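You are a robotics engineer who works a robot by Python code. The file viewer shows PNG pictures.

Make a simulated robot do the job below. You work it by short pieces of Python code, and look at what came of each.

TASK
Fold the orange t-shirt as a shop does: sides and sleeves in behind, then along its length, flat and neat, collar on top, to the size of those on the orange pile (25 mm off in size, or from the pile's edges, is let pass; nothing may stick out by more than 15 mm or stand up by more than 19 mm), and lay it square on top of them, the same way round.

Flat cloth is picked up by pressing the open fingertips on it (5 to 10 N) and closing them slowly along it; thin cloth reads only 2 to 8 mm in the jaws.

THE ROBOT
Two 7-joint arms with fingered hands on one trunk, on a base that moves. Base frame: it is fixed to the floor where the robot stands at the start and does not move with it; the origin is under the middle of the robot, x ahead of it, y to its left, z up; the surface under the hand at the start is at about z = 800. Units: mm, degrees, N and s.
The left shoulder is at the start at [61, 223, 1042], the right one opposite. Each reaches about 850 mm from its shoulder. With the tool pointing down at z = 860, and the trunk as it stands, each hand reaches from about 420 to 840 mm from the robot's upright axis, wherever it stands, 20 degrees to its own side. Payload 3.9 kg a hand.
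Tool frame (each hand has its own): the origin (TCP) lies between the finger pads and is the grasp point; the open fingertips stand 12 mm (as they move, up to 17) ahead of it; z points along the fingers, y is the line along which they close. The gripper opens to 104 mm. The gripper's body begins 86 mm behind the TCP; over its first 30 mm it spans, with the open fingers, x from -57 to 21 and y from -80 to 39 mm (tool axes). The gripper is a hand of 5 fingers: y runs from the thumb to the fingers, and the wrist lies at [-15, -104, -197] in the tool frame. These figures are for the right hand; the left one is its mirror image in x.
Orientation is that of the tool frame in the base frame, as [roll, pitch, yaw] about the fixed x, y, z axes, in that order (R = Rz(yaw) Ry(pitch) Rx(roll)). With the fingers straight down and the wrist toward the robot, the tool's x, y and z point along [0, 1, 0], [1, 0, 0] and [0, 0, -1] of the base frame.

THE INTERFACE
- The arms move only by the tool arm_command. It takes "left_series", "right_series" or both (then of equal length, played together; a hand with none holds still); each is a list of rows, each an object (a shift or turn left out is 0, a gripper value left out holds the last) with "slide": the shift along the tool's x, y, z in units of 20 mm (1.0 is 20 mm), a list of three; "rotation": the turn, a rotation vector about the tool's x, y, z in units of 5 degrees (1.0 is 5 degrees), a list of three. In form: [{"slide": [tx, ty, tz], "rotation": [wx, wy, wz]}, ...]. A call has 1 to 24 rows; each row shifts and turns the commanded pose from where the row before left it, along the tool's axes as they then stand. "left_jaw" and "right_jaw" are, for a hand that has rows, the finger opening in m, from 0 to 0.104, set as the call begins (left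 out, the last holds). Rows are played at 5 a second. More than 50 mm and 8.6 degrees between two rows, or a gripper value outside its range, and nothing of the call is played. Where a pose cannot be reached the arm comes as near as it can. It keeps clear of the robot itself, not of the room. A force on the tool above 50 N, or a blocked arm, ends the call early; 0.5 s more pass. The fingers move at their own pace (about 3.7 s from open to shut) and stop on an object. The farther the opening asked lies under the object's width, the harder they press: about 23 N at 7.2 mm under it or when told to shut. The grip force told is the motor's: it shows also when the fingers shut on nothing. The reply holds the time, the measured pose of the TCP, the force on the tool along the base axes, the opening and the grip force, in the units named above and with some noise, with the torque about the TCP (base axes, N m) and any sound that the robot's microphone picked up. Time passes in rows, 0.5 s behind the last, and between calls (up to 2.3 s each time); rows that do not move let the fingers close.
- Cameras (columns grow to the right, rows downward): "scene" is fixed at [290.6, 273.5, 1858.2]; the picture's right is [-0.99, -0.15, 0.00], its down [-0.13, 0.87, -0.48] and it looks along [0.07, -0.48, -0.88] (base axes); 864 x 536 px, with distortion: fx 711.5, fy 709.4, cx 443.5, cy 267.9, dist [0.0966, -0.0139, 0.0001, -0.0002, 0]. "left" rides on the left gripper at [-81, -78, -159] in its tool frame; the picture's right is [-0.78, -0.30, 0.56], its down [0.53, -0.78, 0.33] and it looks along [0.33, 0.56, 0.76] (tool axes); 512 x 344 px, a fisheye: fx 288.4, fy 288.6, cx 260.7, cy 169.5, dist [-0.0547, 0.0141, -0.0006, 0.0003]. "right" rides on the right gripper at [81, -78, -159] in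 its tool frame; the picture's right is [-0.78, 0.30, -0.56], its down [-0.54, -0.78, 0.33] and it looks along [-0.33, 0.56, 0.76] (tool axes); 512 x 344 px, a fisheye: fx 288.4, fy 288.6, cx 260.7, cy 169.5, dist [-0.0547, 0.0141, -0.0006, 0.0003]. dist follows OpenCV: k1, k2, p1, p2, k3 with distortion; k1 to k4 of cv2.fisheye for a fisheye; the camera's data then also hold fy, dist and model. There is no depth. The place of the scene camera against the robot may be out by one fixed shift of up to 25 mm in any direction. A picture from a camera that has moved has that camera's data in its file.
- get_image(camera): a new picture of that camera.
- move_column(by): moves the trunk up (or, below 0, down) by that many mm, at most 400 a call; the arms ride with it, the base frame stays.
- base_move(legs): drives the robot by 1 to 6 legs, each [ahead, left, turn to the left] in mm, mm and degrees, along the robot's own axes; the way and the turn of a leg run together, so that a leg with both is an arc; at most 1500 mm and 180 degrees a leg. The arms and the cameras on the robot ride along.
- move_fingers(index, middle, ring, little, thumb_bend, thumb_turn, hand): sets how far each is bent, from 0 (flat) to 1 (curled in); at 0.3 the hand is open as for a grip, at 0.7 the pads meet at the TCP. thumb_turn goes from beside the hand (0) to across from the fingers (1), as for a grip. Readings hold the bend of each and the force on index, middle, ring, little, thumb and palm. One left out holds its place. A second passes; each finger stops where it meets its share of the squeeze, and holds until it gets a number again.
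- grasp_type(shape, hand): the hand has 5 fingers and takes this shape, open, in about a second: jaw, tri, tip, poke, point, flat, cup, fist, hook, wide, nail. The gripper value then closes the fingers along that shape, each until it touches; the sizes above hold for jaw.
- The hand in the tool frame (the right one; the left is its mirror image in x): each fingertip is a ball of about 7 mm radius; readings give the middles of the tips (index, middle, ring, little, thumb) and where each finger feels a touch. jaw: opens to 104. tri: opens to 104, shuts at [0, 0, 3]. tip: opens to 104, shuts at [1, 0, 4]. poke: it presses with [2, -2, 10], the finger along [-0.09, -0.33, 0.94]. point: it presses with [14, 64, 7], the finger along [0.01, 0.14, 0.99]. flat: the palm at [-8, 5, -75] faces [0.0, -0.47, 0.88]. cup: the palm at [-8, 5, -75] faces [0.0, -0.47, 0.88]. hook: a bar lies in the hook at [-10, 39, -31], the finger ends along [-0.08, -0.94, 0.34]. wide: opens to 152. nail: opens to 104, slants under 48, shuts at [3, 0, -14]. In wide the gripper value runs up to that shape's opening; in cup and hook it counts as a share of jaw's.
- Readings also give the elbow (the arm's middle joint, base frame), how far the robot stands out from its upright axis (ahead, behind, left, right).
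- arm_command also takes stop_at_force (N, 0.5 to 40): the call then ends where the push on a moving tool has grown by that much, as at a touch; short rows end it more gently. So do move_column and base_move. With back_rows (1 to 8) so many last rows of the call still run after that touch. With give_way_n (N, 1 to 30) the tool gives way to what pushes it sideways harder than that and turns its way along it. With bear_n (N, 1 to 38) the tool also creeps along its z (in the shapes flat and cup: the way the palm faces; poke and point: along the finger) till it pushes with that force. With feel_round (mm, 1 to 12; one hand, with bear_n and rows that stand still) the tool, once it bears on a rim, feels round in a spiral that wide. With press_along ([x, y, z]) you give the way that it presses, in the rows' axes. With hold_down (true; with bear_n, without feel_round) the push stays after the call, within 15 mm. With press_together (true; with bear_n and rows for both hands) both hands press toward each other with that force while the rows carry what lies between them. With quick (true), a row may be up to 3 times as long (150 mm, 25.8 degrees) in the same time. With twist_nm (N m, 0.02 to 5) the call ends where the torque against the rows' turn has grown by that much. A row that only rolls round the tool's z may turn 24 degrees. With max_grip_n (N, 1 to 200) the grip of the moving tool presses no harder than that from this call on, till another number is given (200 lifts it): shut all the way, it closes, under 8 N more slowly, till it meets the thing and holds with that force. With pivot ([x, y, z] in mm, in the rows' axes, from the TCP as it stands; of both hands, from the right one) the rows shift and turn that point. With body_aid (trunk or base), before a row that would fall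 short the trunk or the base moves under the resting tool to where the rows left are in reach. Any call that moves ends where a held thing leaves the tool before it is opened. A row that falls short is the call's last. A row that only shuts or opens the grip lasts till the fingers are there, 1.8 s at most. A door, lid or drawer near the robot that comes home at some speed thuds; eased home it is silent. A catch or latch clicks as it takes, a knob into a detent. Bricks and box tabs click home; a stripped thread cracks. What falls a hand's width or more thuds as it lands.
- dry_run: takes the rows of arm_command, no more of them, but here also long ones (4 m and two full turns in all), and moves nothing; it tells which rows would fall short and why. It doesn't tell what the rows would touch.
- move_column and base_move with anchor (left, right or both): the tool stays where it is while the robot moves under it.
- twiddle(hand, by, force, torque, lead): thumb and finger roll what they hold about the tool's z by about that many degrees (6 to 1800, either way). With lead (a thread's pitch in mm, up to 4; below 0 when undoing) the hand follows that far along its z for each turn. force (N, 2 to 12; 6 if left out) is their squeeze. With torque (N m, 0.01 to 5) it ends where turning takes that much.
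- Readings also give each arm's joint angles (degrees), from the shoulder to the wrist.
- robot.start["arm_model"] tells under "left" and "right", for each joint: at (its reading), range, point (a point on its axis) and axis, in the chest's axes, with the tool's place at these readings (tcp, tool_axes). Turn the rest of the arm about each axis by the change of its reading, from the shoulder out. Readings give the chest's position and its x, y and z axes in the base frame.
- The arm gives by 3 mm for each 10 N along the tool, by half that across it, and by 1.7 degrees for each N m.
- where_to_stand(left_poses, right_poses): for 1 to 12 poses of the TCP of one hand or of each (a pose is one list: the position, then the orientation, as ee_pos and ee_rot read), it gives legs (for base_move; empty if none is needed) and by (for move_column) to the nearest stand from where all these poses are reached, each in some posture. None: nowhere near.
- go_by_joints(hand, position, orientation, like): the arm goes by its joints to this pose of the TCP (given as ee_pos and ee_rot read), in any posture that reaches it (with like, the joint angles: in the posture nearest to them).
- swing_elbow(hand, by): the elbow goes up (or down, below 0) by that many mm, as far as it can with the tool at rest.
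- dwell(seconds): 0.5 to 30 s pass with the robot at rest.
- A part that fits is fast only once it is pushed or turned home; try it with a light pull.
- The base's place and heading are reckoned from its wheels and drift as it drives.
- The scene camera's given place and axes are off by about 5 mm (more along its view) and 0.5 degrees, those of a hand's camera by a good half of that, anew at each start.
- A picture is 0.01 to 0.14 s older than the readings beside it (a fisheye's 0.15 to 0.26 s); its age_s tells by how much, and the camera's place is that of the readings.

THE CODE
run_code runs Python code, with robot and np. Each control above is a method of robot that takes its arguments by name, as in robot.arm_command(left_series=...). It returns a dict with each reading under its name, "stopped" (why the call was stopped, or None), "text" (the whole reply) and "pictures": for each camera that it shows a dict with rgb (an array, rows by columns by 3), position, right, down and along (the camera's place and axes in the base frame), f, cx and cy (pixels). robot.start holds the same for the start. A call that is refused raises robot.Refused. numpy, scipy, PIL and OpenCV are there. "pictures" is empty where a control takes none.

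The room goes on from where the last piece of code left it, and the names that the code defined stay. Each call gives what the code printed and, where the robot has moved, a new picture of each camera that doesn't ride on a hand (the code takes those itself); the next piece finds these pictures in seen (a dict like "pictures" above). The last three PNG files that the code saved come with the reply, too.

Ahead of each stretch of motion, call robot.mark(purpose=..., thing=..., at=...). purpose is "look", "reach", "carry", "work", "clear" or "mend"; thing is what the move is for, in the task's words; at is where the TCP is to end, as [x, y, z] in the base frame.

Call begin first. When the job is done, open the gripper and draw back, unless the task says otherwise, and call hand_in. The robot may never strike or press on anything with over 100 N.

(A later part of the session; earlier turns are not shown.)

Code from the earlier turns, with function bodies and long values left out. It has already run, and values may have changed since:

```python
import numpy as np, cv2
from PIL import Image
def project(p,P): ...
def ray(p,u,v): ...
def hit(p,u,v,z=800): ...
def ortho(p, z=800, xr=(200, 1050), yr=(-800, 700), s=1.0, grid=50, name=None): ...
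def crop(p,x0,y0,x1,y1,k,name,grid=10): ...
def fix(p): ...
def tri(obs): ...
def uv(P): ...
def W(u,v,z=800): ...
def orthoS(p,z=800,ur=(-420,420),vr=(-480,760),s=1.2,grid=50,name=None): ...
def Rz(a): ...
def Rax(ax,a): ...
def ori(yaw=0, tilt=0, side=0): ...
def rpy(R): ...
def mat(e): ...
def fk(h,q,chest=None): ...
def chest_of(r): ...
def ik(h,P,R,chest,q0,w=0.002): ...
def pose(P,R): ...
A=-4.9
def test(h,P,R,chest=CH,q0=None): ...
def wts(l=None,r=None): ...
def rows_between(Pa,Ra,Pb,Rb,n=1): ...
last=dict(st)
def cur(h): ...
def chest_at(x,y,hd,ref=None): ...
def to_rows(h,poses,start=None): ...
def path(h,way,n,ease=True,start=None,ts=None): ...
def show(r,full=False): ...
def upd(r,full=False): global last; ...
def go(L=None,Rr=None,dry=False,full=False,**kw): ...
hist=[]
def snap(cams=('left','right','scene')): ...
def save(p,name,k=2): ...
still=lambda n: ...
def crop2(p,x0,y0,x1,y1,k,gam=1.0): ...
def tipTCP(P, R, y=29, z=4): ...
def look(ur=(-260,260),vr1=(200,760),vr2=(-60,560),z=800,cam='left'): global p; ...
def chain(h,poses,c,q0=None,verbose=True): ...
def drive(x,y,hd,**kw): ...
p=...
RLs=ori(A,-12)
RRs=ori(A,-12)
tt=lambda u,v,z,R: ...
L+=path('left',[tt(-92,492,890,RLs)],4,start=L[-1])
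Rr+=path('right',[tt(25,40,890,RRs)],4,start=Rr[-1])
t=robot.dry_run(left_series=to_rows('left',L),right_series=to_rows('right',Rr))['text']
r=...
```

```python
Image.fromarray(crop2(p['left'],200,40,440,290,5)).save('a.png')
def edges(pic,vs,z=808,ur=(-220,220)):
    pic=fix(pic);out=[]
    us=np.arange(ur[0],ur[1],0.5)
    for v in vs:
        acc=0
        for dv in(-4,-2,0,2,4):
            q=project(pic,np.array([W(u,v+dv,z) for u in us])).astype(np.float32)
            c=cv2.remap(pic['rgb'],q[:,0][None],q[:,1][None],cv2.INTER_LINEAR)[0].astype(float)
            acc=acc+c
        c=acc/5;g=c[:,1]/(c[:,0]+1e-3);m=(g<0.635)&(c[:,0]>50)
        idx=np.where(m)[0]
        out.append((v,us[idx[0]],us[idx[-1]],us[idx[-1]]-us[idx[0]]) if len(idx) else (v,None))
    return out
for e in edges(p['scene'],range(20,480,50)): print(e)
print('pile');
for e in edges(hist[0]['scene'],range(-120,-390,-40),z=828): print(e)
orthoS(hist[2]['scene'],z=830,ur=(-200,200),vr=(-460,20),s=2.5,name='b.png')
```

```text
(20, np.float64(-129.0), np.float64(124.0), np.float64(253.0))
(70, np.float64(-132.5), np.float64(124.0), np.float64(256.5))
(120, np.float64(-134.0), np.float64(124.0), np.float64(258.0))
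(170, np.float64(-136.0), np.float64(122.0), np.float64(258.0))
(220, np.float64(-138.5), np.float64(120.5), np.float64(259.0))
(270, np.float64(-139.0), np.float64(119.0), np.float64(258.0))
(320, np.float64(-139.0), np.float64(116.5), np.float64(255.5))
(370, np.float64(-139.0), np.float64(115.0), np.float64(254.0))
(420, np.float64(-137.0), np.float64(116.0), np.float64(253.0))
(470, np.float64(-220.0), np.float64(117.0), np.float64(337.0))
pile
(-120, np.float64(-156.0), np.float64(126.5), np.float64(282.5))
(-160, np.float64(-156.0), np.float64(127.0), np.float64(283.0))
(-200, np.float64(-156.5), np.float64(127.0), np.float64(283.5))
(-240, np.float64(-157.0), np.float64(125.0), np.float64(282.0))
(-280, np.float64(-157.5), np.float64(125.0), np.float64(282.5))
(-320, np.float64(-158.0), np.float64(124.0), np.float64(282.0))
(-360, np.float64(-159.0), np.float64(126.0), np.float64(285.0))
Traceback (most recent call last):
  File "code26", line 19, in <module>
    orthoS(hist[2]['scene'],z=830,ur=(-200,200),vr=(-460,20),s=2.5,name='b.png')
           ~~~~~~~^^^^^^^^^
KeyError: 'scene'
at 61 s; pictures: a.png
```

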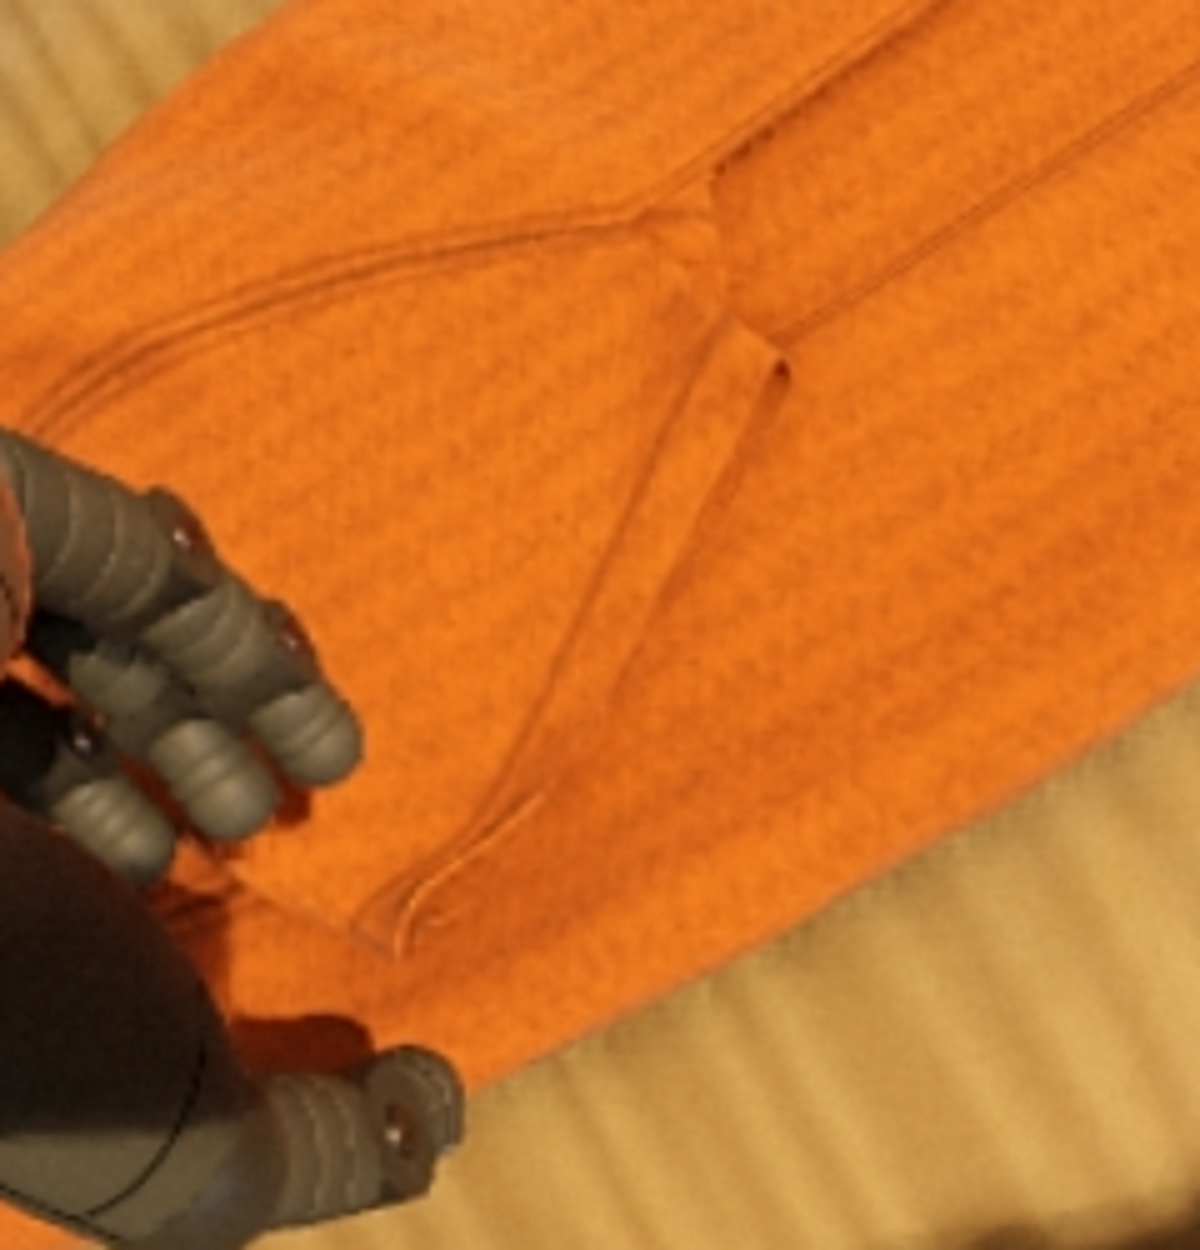

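```python
print([list(h.keys()) for h in hist])
Image.fromarray(crop2(hist[0]['scene'],220,20,440,210,6,0.8)).save('a.png')
Image.fromarray(np.hstack([crop2(hist[0]['right'],320,60,480,240,5,0.8),crop2(hist[1]['right'],330,50,490,230,5,0.8)])).save('b.png')
a=orthoS(hist[0]['scene'],z=830,ur=(-200,200),vr=(-460,20),s=2.5,name='c.png')
```

```text
[['left', 'right', 'scene'], ['left', 'right'], ['left', 'right'], ['left', 'right', 'scene'], ['left', 'right', 'scene'], ['left', 'right', 'scene'], ['left', 'right', 'scene'], ['left', 'right', 'scene'], ['left', 'right', 'scene'], ['left', 'right'], ['left', 'right', 'scene'], ['left', 'right', 'scene'], ['left', 'right', 'scene'], ['left', 'right', 'scene']]
at 61 s; pictures: a.png, b.png, c.png
```

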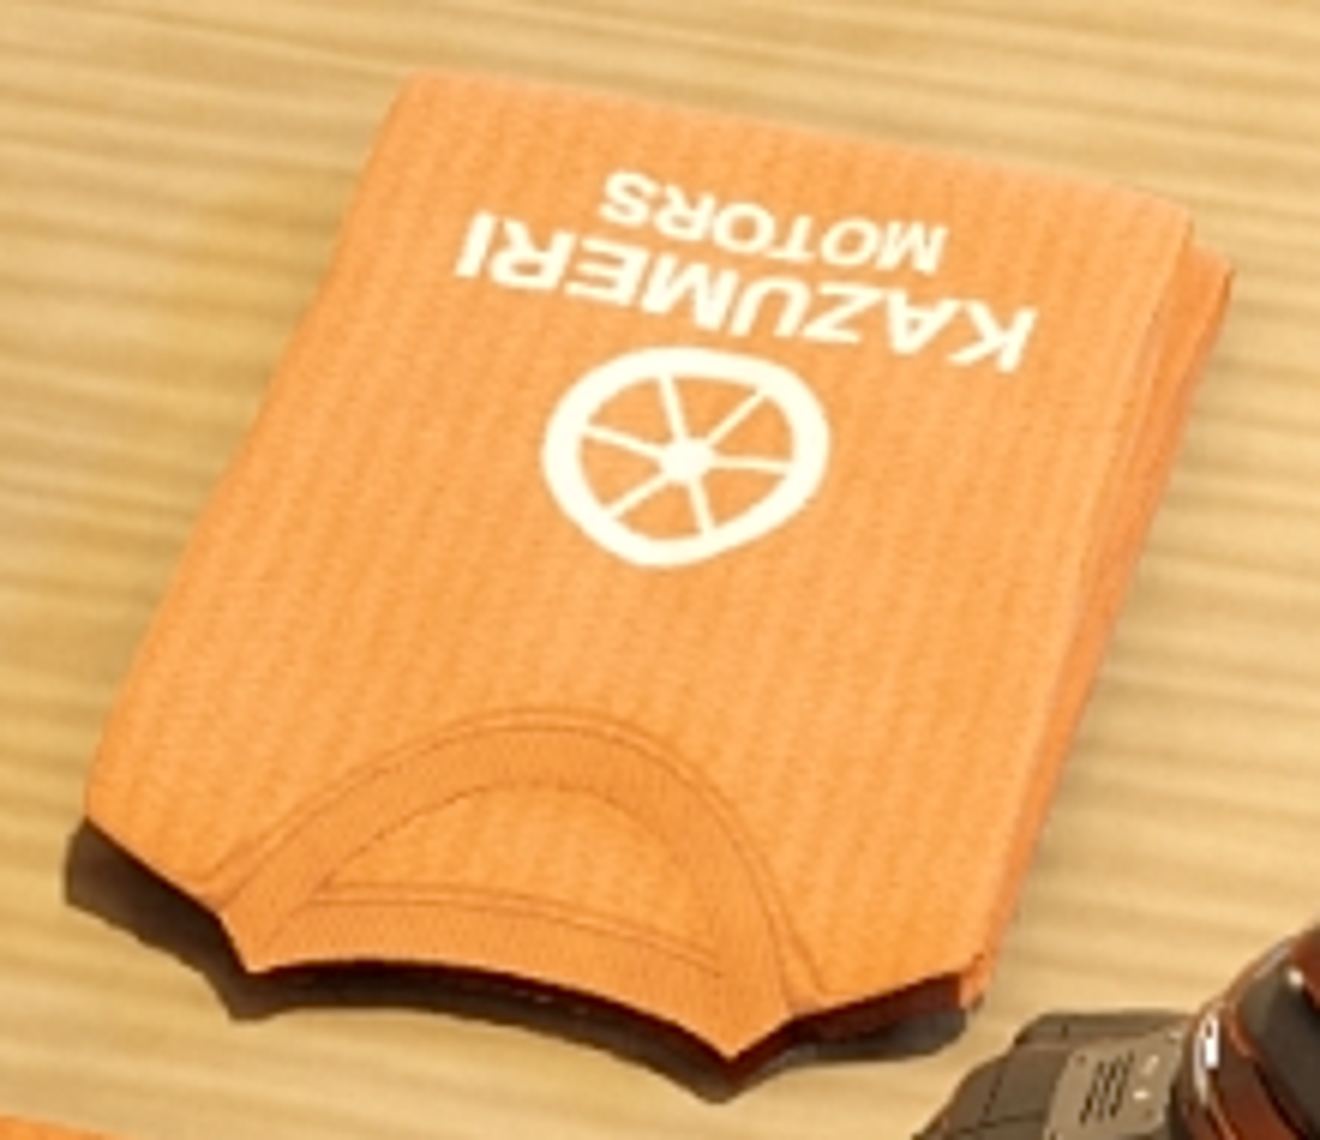

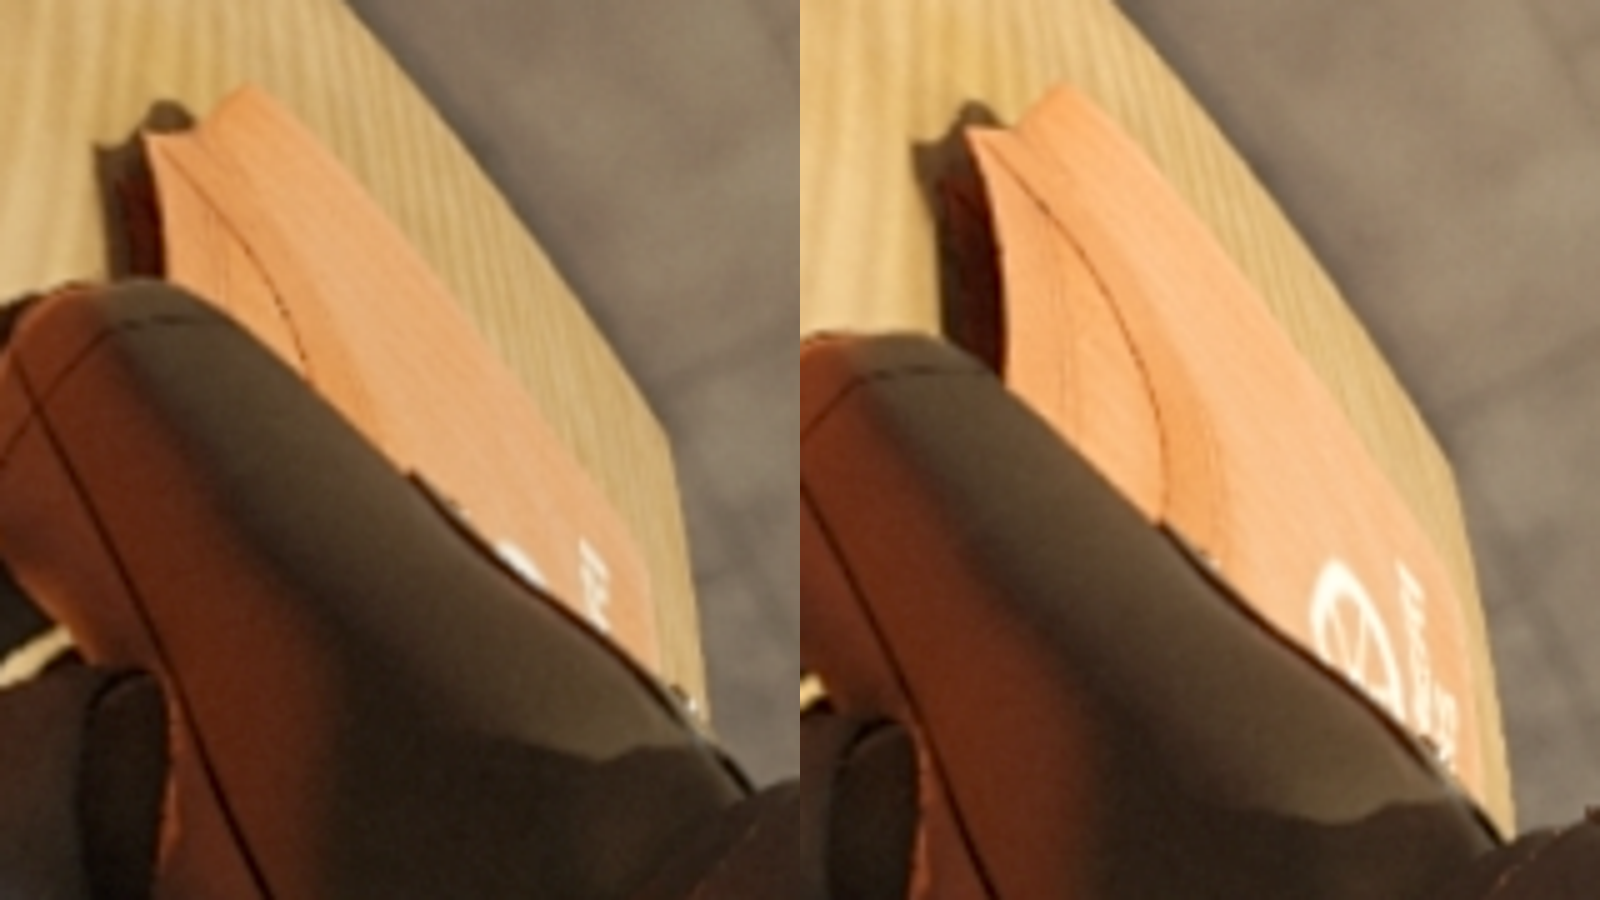

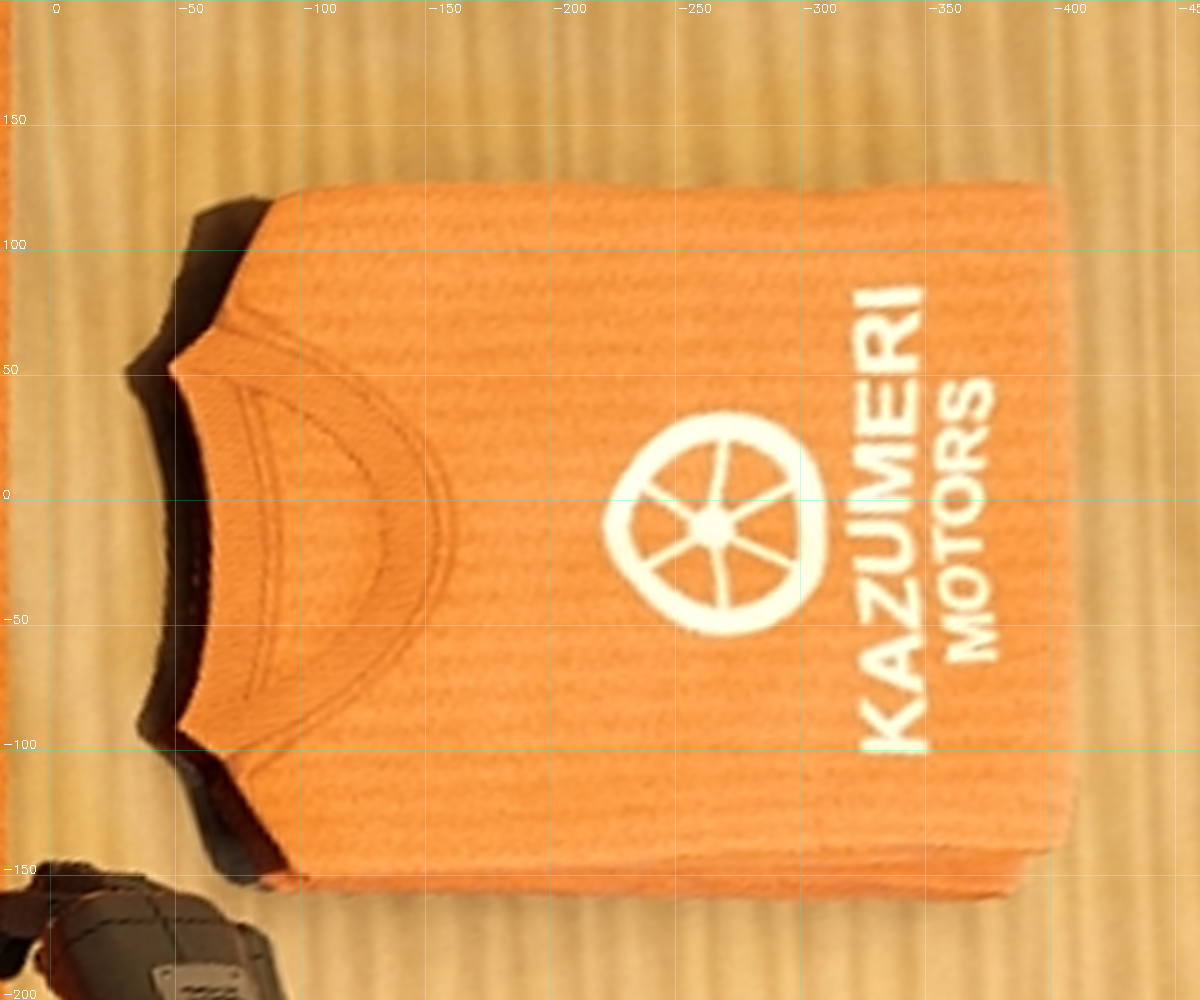

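```python
robot.mark(purpose='mend',thing='roll the far fold of the orange t-shirt back out',at=[float(x) for x in tt(110,500,814,RLs)[0]])
L=path('left',[tt(40,498,870,RLs),tt(78,500,835,RLs),tt(80,500,814,RLs)],10)
Rr=path('right',[tt(60,170,875,RRs),tt(83,225,835,RRs),tt(85,228,813.5,RRs)],10)
L+=path('left',[tt(110,500,814,RLs)],6,start=L[-1],ease=False)
Rr+=path('right',[tt(113,228,813.5,RRs)],6,start=Rr[-1],ease=False)
t=robot.dry_run(left_series=to_rows('left',L),right_series=to_rows('right',Rr))['text'];print(t)
if t.startswith('every row'):
    r=go(L,Rr);look()
    for e in edges(p['scene'],range(20,560,50)): print(e[0],e[1:])
```

```text
every row is in reach
left fingertips at the last pose, as now bent (base frame): [[803.0, 124.0, 813.0], [804.0, 141.0, 814.0], [806.0, 158.0, 817.0], [813.0, 173.0, 828.0], [750.0, 135.0, 826.0]]
right fingertips at the last pose, as now bent (base frame): [[783.0, -134.0, 814.0], [782.0, -150.0, 814.0], [781.0, -167.0, 818.0], [786.0, -183.0, 829.0], [729.0, -135.0, 826.0]]
t 64.8 stopped None base [179.0, -78.2, -5.1]
left uvz [ 84.1 500.6 822.9] rot [-167.9, -0.3, 85.0] F [-0.1, 0.6, 0.3] w 39.5 grip 0.1 ff [0.0, 0.0, 0.0, 0.0, 0.1, 0.0] q [94.1, 51.7, -82.1, 95.1, 68.8, -75.6, 45.0]
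right uvz [ 86.7 229.1 823.6] rot [-168.2, 0.1, 85.1] F [-0.5, 0.3, -0.2] w 39.5 grip 0.0 ff [0.1, 0.1, 0.1, 0.0, 0.1, 0.1] q [100.2, 16.1, -90.7, 83.4, -113.5, 79.8, -110.8]
20 (np.float64(-132.0), np.float64(69.5), np.float64(201.5))
70 (np.float64(-135.0), np.float64(93.0), np.float64(228.0))
120 (np.float64(-134.0), np.float64(214.0), np.float64(348.0))
170 (np.float64(-135.5), np.float64(174.0), np.float64(309.5))
220 (np.float64(-138.0), np.float64(182.0), np.float64(320.0))
270 (np.float64(-138.5), np.float64(181.0), np.float64(319.5))
320 (np.float64(-139.0), np.float64(162.0), np.float64(301.0))
370 (np.float64(-138.5), np.float64(127.5), np.float64(266.0))
420 (np.float64(-137.0), np.float64(139.0), np.float64(276.0))
470 (np.float64(-220.0), np.float64(108.5), np.float64(328.5))
520 (np.float64(-74.0), np.float64(195.0), np.float64(269.0))
at 65 s; pictures: scene, a.png, b.png, c.png
```

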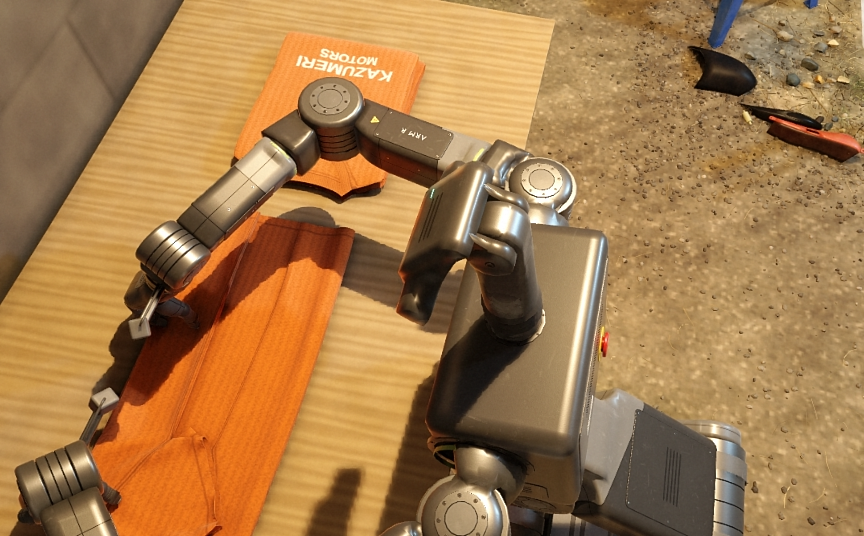

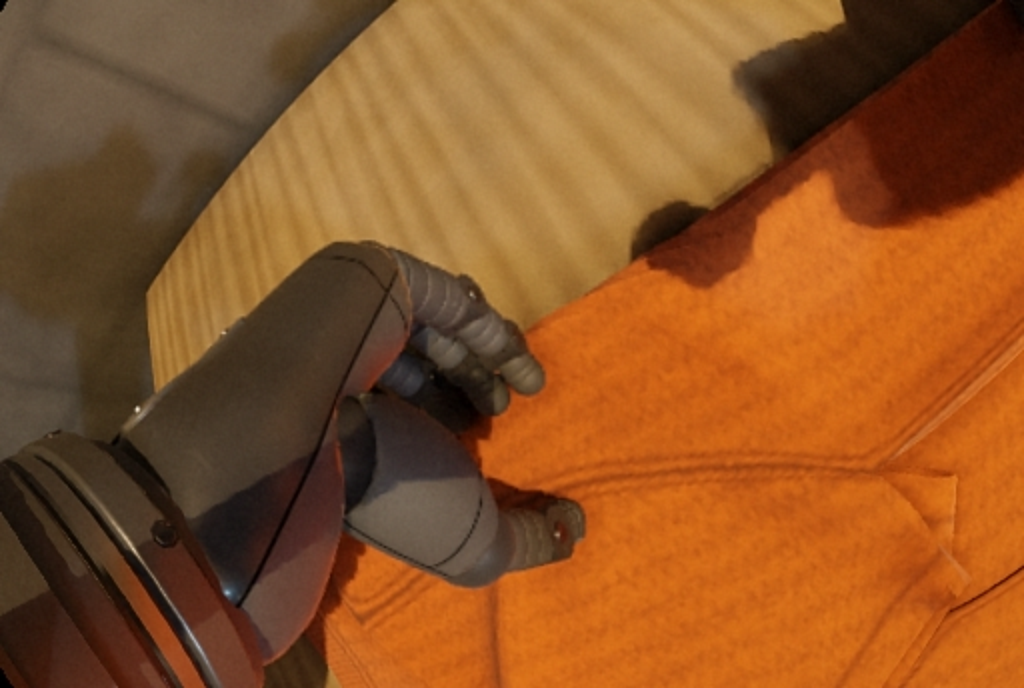

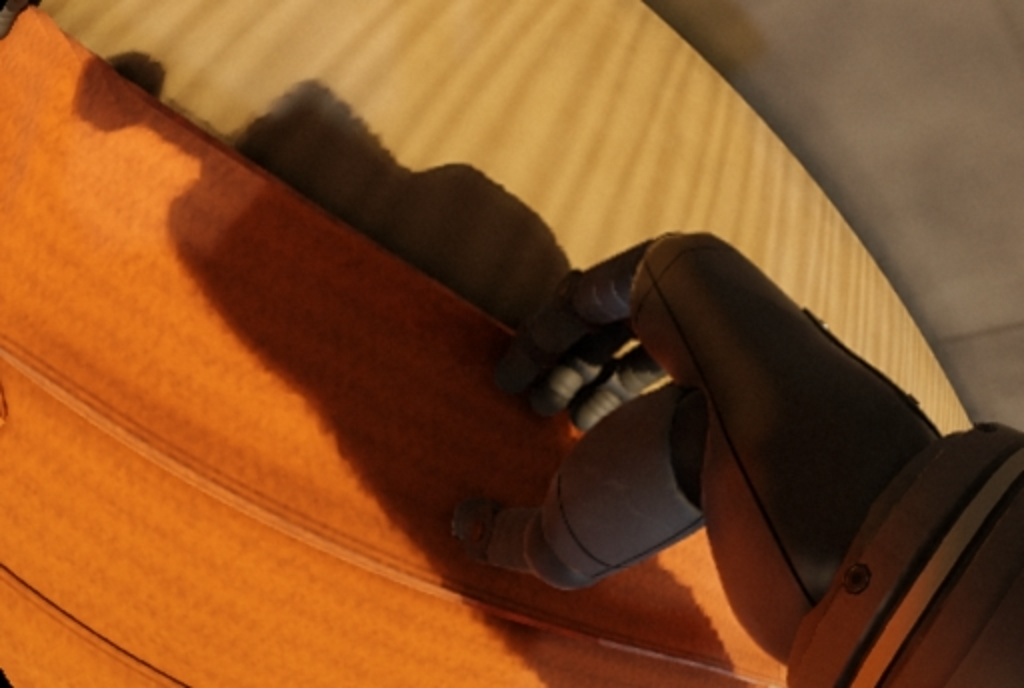

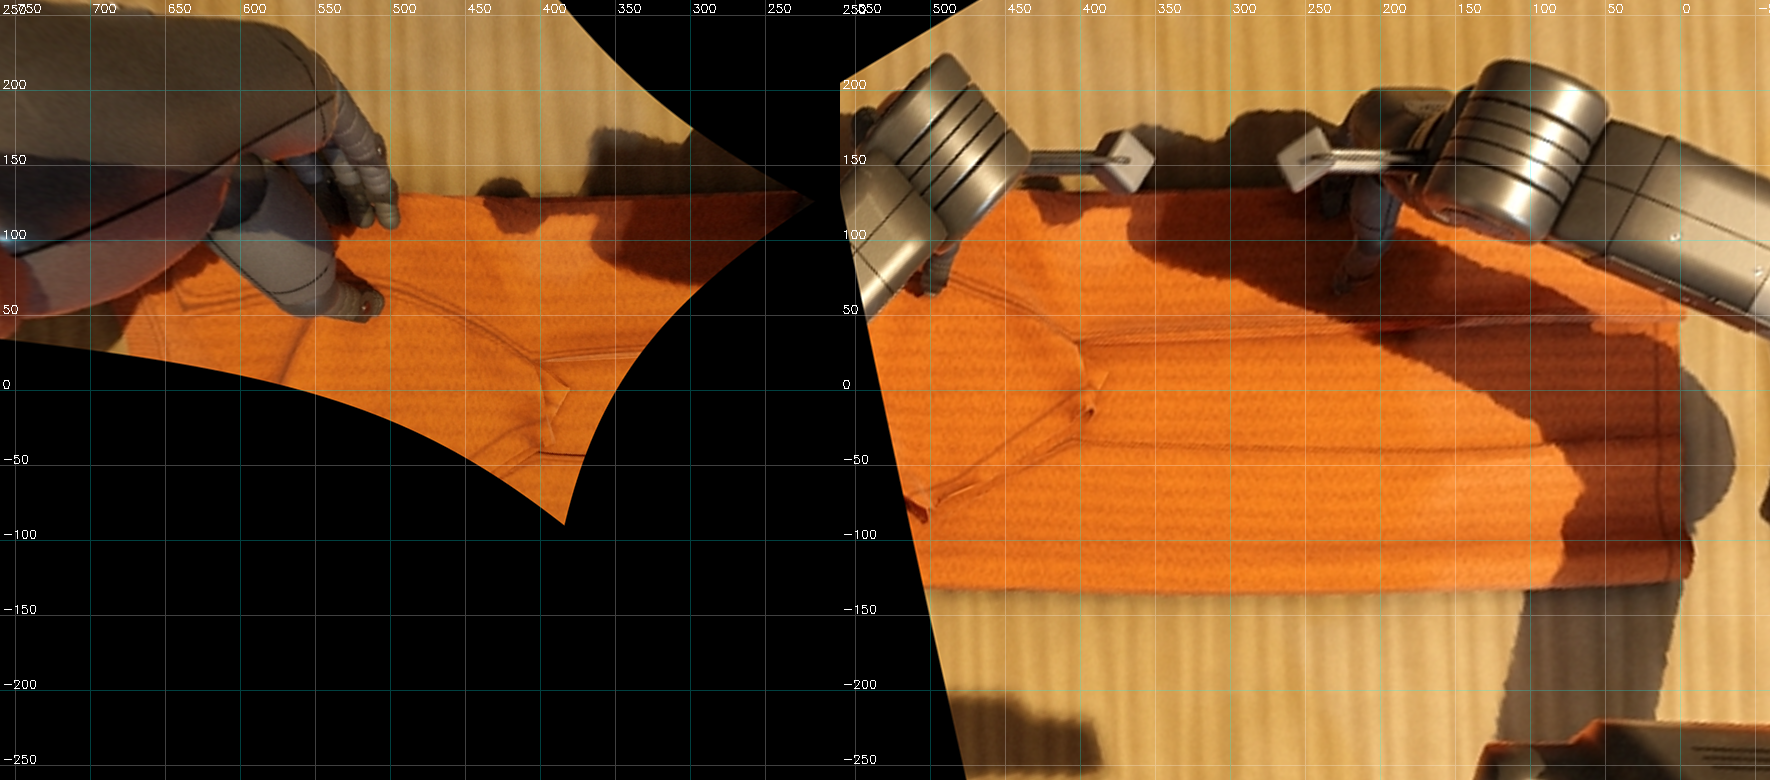

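```python
print('leg',uv(hit(hist[0]['left'],340,292,0)), uv(hit(hist[1]['left'],339,296,0)))
print(tri([(hist[0]['left'],340,292),(hist[1]['left'],339,296)]))
def baseW(u,v,hd): P=W(u,v,0); return (P[0],P[1],hd+A)
print('base uv',uv([*last['robot x, y, heading'][:2],0]))
c=chest_of(last)
qa,_=ik('right',W(88,170,960),ori(A+10,-5),c,last['right_joint angles']);print(qa.round())
q0=qa.copy();q0[4]+=180;q0[5]*=-1;q0[6]+=180
qb,e=ik('right',W(88,25,920),ori(A+90),c,q0);print(qb.round(),e)
for s in np.linspace(0,1,11):
    P,R,pts=fk('right',qa+(qb-qa)*s,c);print(round(s,1),uv(P),uv(P+R@[81,-78,-159]),uv(pts[5]))
RPs=[(W(88,25,815),ori(A+90)),(W(88,100,930),ori(A+90)),(W(88,200,1010),ori(A+90,5))]
LPs=[(W(-85,25,815),ori(A-90)),(W(-85,100,930),ori(A-90)),(W(-85,200,1010),ori(A-90,5))]
_,q1=chain('right',RPs,c,qb);_,q2=chain('left',LPs,c)
for b in ((-490,435,0),(-480,420,20)):
    c2=chest_at(*baseW(*b));print(b)
    chain('right',[(W(88,400,1010),ori(A+90)),(W(88,560,930),ori(A+90,-8)),(W(88,630,835),ori(A+90,-12)),(W(88,660,825),ori(A+90,-12))],c2,q1)
    chain('left',[(W(-85,400,1010),ori(A-90,5)),(W(-85,560,930),ori(A-90,10)),(W(-85,630,835),ori(A-90,15)),(W(-85,700,825),ori(A-90,-12))],c2,q2)
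```

```text
leg [-321.9  739.     0. ] [-324.4  740.     0. ]
(array([370.27617309, 345.53018109, 192.2605724 ]), [array([ 0.1, -0. ]), array([-0.1, -0. ])])
base uv [-494.2  239.     0. ]
[ 110.   28.  -82.   91. -107.   83. -127.]
[101.  41. -77.  66. 118. -86. -63.] 0.004410112981634715
0.0 [ 88. 170. 960.] [  11.1  238.7 1125.2] [   5.   140.1 1165.5]
0.1 [ 55.2 249.1 982.8] [  22.4  228.1 1173.6] [  19.7  121.9 1163.4]
0.2 [  45.9  300.7 1057.2] [  55.9  190.4 1217.3] [  33.6  102.8 1160.5]
0.3 [  78.1  304.  1151.4] [ 102.7  129.6 1234.6] [  46.5   82.6 1157. ]
0.4 [ 147.5  254.6 1222.4] [ 145.6   60.  1214.3] [  58.3   61.6 1152.9]
0.5 [ 229.2  168.9 1235.9] [ 1.6700e+02 -2.0000e-01  1.1619e+03] [  69.    39.7 1148.2]
0.6 [ 289.9   77.6 1183.7] [ 158.3  -37.1 1097.4] [  78.4   17.1 1143. ]
0.7 [ 304.    12.  1087.5] [ 123.4  -48.1 1046.2] [  86.7   -6.2 1137.2]
0.8 [264.4 -11.4 987.9] [  76.2  -43.2 1026.5] [  93.5  -30.1 1131. ]
0.9 [184.2   1.3 925.1] [  33.4  -39.6 1041.4] [  99.   -54.6 1124.3]
1.0 [ 88.  25. 920.] [   7.  -53. 1079.] [ 103.   -79.5 1117.2]
    r [ 88.  25. 815.] [ 91.  42. -79.  67. 116. -77. -69.] 0.0 [ 456. -530. 1006.]
    r [ 88. 100. 930.] [101.  34. -76.  69. 116. -82. -54.] 0.0 [ 486. -496. 1055.]
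    r [  88.  200. 1010.] [108.  22. -74.  62. 119. -82. -46.] 0.0 [ 517. -436. 1093.]
    l [-85.  25. 815.] [ 90.  -2. -85.  85.  82. -58.  -4.] 0.0 [579.  78. 990.]
    l [-85. 100. 930.] [100.   9. -75.  96.  93. -68.  -3.] 0.0 [ 590.  143. 1047.]
    l [ -85.  200. 1010.] [102.  25. -64. 105. 105. -74.  -7.] 0.0 [ 575.  237. 1062.]
(-490, 435, 0)
    r [  88.  400. 1010.] [110.  20. -76.  62. 117. -84. -44.] 0.0 [ 541. -230. 1104.]
    r [ 88. 560. 930.] [108.  -7. -83.  41. 110. -78. -42.] 0.0 [ 566.  -77. 1090.]
    r [ 88. 630. 835.] [101. -21. -90.  26. 108. -70. -46.] 11.1 [5.520e+02 1.000e+00 1.046e+03]
    r [ 88. 660. 825.] [ 99. -21. -90.  30. 106. -65. -42.] 25.5 [5.520e+02 1.000e+00 1.039e+03]
    l [ -85.  400. 1010.] [102.  26. -63. 106. 105. -74.  -7.] 0.0 [ 594.  436. 1062.]
    l [-85. 560. 930.] [ 83.  57. -57. 117. 115. -71. -32.] 0.0 [493. 583. 997.]
    l [-85. 630. 835.] [ 66.  70. -58. 113. 122. -63. -59.] 0.0 [421. 626. 980.]
    l [-85. 700. 825.] [ 76.  68. -62. 115. 102. -81. -45.] 0.0 [438. 621. 995.]
(-480, 420, 20)
    r [  88.  400. 1010.] [110.  52. -74.  88. 115. -82. -30.] 0.0 [ 594. -280. 1085.]
    r [ 88. 560. 930.] [107.  27. -83.  75. 104. -74. -21.] 0.0 [ 648. -143. 1081.]
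    r [ 88. 630. 835.] [100.  13. -88.  62.  98. -68. -23.] 0.0 [ 652.  -64. 1043.]
    r [ 88. 660. 825.] [ 99.   7. -88.  54.  98. -68. -25.] 0.0 [ 647.  -29. 1037.]
    l [ -85.  400. 1010.] [112.   7. -76.  90. 119. -67. -25.] 0.0 [ 515.  436. 1113.]
    l [-85. 560. 930.] [ 97.  32. -74. 100. 121. -69. -44.] 0.0 [ 447.  563. 1031.]
    l [-85. 630. 835.] [ 83.  42. -74.  97. 123. -69. -64.] 0.0 [398. 595. 972.]
    l [-85. 700. 825.] [ 94.  41. -82.  99. 106. -79. -54.] 0.0 [ 410.  595. 1018.]
at 65 s; pictures: none, as the robot has not moved
```

```python
robot.mark(purpose='reach',thing='hem corners of the orange t-shirt',at=[float(x) for x in W(-85,25,850)])
L=path('left',[(W(80,500,870),ori(A,-12)),(W(-40,470,990),ori(A-25,-8))],10)
Rr=path('right',[(W(84,226,870),ori(A,-12)),(W(35,170,965),ori(A+10,-5))],10)
r=go(L,Rr)
look(vr1=(250,800))
for e in edges(p['scene'],range(20,560,50)): print(e[0],e[1:])
```

```text
t 67.9 stopped None base [179.0, -78.2, -5.1]
left uvz [-40.4 470.  989.6] rot [-172.2, 0.0, 60.3] F [0.0, 0.0, 0.1] w 39.5 grip 0.0 ff [0.1, 0.0, 0.0, 0.0, 0.1, 0.0] q [109.8, 62.2, -70.1, 116.7, 91.7, -88.2, 31.4]
right uvz [ 35.2 169.4 964.6] rot [-175.2, -0.2, 95.2] F [0.3, 0.2, -0.1] w 39.5 grip 0.2 ff [0.1, 0.0, 0.0, 0.0, 0.1, 0.0] q [112.2, 31.6, -81.6, 103.5, -105.0, 86.2, -118.4]
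20 (np.float64(-133.0), np.float64(158.0), np.float64(291.0))
70 (np.float64(-132.0), np.float64(186.0), np.float64(318.0))
120 (np.float64(-134.0), np.float64(165.5), np.float64(299.5))
170 (np.float64(-135.5), np.float64(134.0), np.float64(269.5))
220 (np.float64(-138.0), np.float64(174.5), np.float64(312.5))
270 (np.float64(-138.5), np.float64(183.5), np.float64(322.0))
320 (np.float64(-139.0), np.float64(152.0), np.float64(291.0))
370 (np.float64(-138.5), np.float64(129.5), np.float64(268.0))
420 (np.float64(-137.0), np.float64(49.5), np.float64(186.5))
470 (np.float64(-220.0), np.float64(20.0), np.float64(240.0))
520 (np.float64(-76.0), np.float64(130.5), np.float64(206.5))
at 68 s; pictures: scene, a.png, b.png, c.png
```

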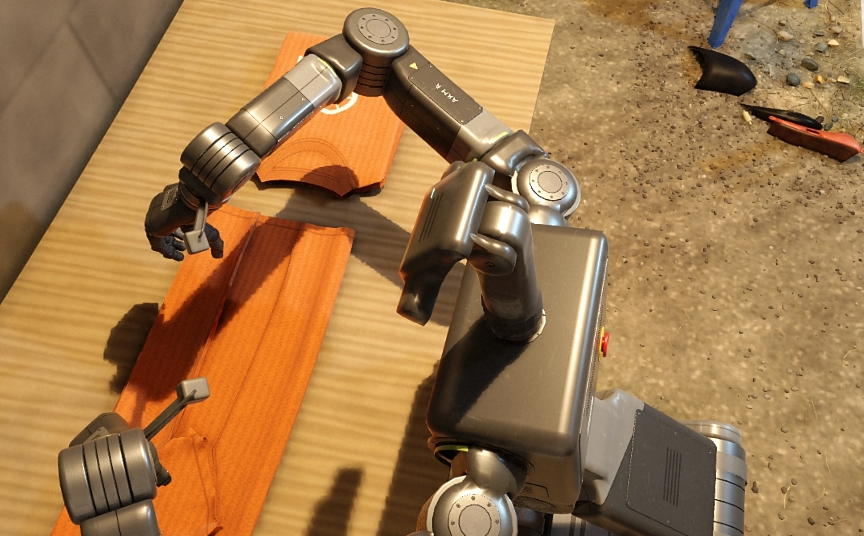

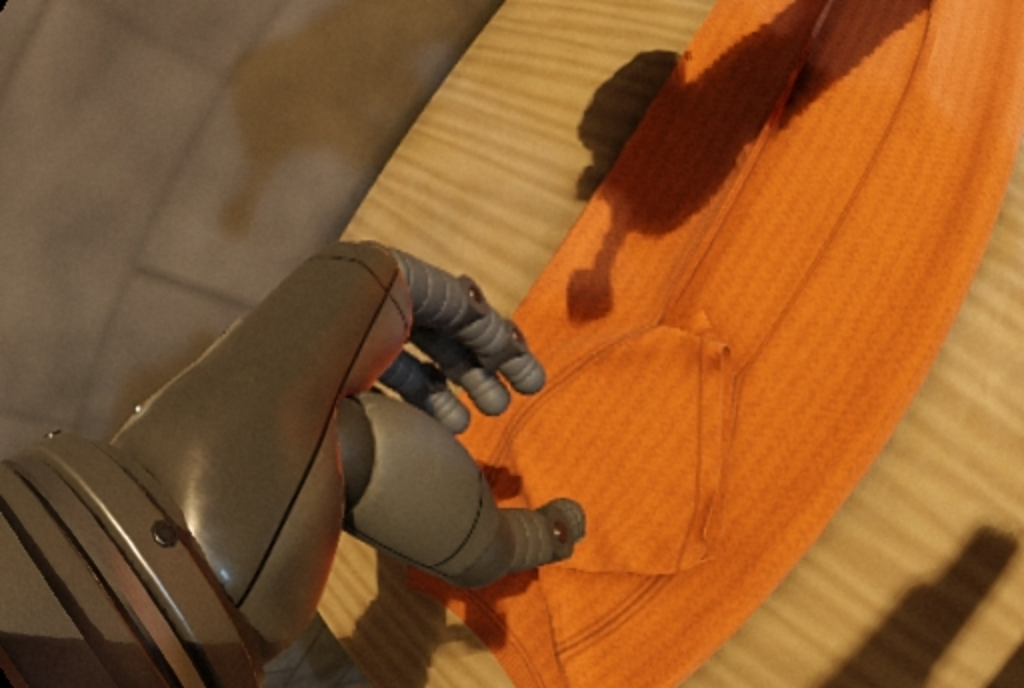

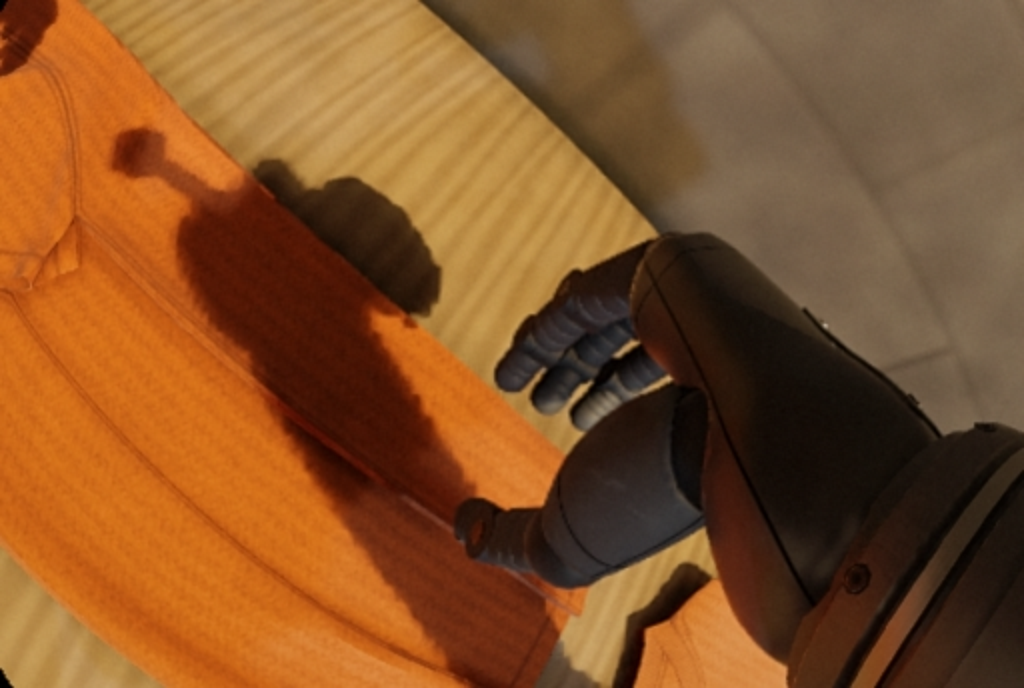

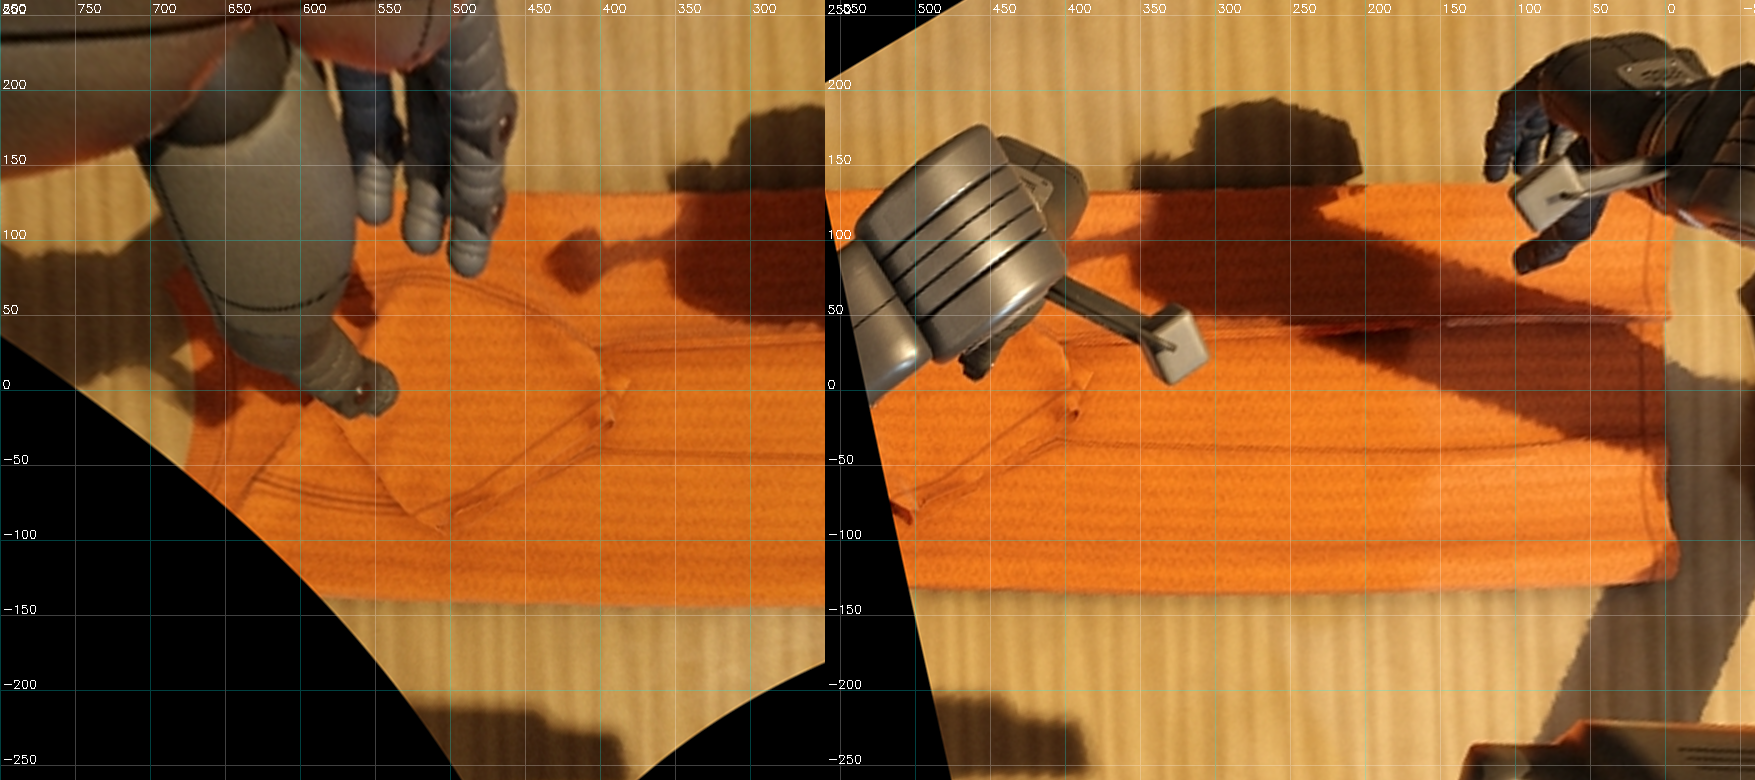

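```python
c=chest_of(last)
qa=np.array(last['right_joint angles']);q0=qa.copy();q0[4]+=180;q0[5]*=-1;q0[6]+=180
Pg,Rg=W(45,25,950),ori(A+90)
qb,e=ik('right',Pg,Rg,c,q0);print(qb.round(),e)
print(max(uv(fk('right',qa+(qb-qa)*s,c)[0])[0] for s in np.linspace(0,1,21)))
robot.mark(purpose='reach',thing='hem corners of the orange t-shirt',at=[float(x) for x in W(85,22,850)])
r=upd(robot.go_by_joints(hand='right',position=[float(x) for x in Pg],orientation=[float(x) for x in rpy(Rg)],like=[float(x) for x in qb]))
if not r['stopped']:
    L=path('left',[(W(-75,200,950),ori(A-70,-3)),(W(-82,40,875),ori(A-90)),(W(-82,26,850),ori(A-90))],16)
    Rr=path('right',[(W(85,26,850),ori(A+90))],16)
    t=robot.dry_run(left_series=to_rows('left',L),right_series=to_rows('right',Rr))['text'];print(t)
    if t.startswith('every row'):
        r=go(L,Rr,left_jaw=0.044,right_jaw=0.044,full=True)
p=snap()
save(p['left'],'a.png');save(p['right'],'b.png')
a=orthoS(p['left'],z=804,ur=(-200,200),vr=(-120,200),s=2);b=orthoS(p['right'],z=804,ur=(-200,200),vr=(-120,400),s=2)
Image.fromarray(np.hstack([a,b])).save('c.png')
```

```text
[108.  48. -83.  78. 124. -83. -57.] 0.0060588829377798996
254.8
t 74.4 stopped None base [179.0, -78.2, -5.1]
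left uvz [-40.2 469.  989.7] rot [-172.2, 0.0, 60.3] F [-0.3, 0.1, -0.1] w 39.5 grip 0.0 ff [0.1, 0.1, 0.1, 0.1, 0.0, 0.1] q [109.8, 62.2, -70.1, 116.7, 91.7, -88.2, 31.5]
right uvz [ 45.1  24.9 950. ] rot [180.0, 0.0, 175.0] F [0.3, 0.4, -0.3] w 39.5 grip 0.0 ff [0.1, 0.0, 0.0, 0.0, 0.1, 0.0] q [104.1, 47.5, -76.6, 78.9, 120.5, -85.7, -55.3]
every row is in reach
left fingertips at the last pose, as now bent (base frame): [[561.0, -351.0, 846.0], [578.0, -352.0, 847.0], [595.0, -354.0, 850.0], [609.0, -358.0, 862.0], [572.0, -297.0, 847.0]]
right fingertips at the last pose, as now bent (base frame): [[734.0, -312.0, 846.0], [751.0, -314.0, 846.0], [768.0, -315.0, 850.0], [783.0, -313.0, 862.0], [736.0, -367.0, 847.0]]
t 78.8 stopped None base [179.0, -78.2, -5.1]
left uvz [-84.4  26.6 850.4] rot [-179.9, -0.1, -4.9] F [-0.1, 0.1, 0.0] w 42.2 grip 0.1 ff [0.1, 0.0, 0.0, 0.1, 0.1, 0.1] q [95.0, -1.5, -83.0, 86.2, 85.9, -59.8, -3.0]
   tips [[-5.6, 29.5, 3.3], [11.2, 29.7, 3.8], [27.9, 28.4, 0.0], [43.3, 30.8, -11.6], [-0.1, -29.9, 2.6]]
right uvz [ 84.7  25.4 850.1] rot [179.9, 0.0, 175.0] F [-0.4, 0.3, -0.3] w 42.9 grip 0.1 ff [0.0, 0.0, 0.1, 0.1, 0.0, 0.0] q [95.2, 42.7, -79.7, 69.9, 117.5, -78.7, -65.5]
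   tips [[6.4, 29.1, 3.2], [-10.7, 29.1, 4.2], [-28.3, 29.2, 0.5], [-43.0, 32.3, -12.4], [-0.5, -30.4, 3.1]]
at 79 s; pictures: scene, a.png, b.png, c.png
```

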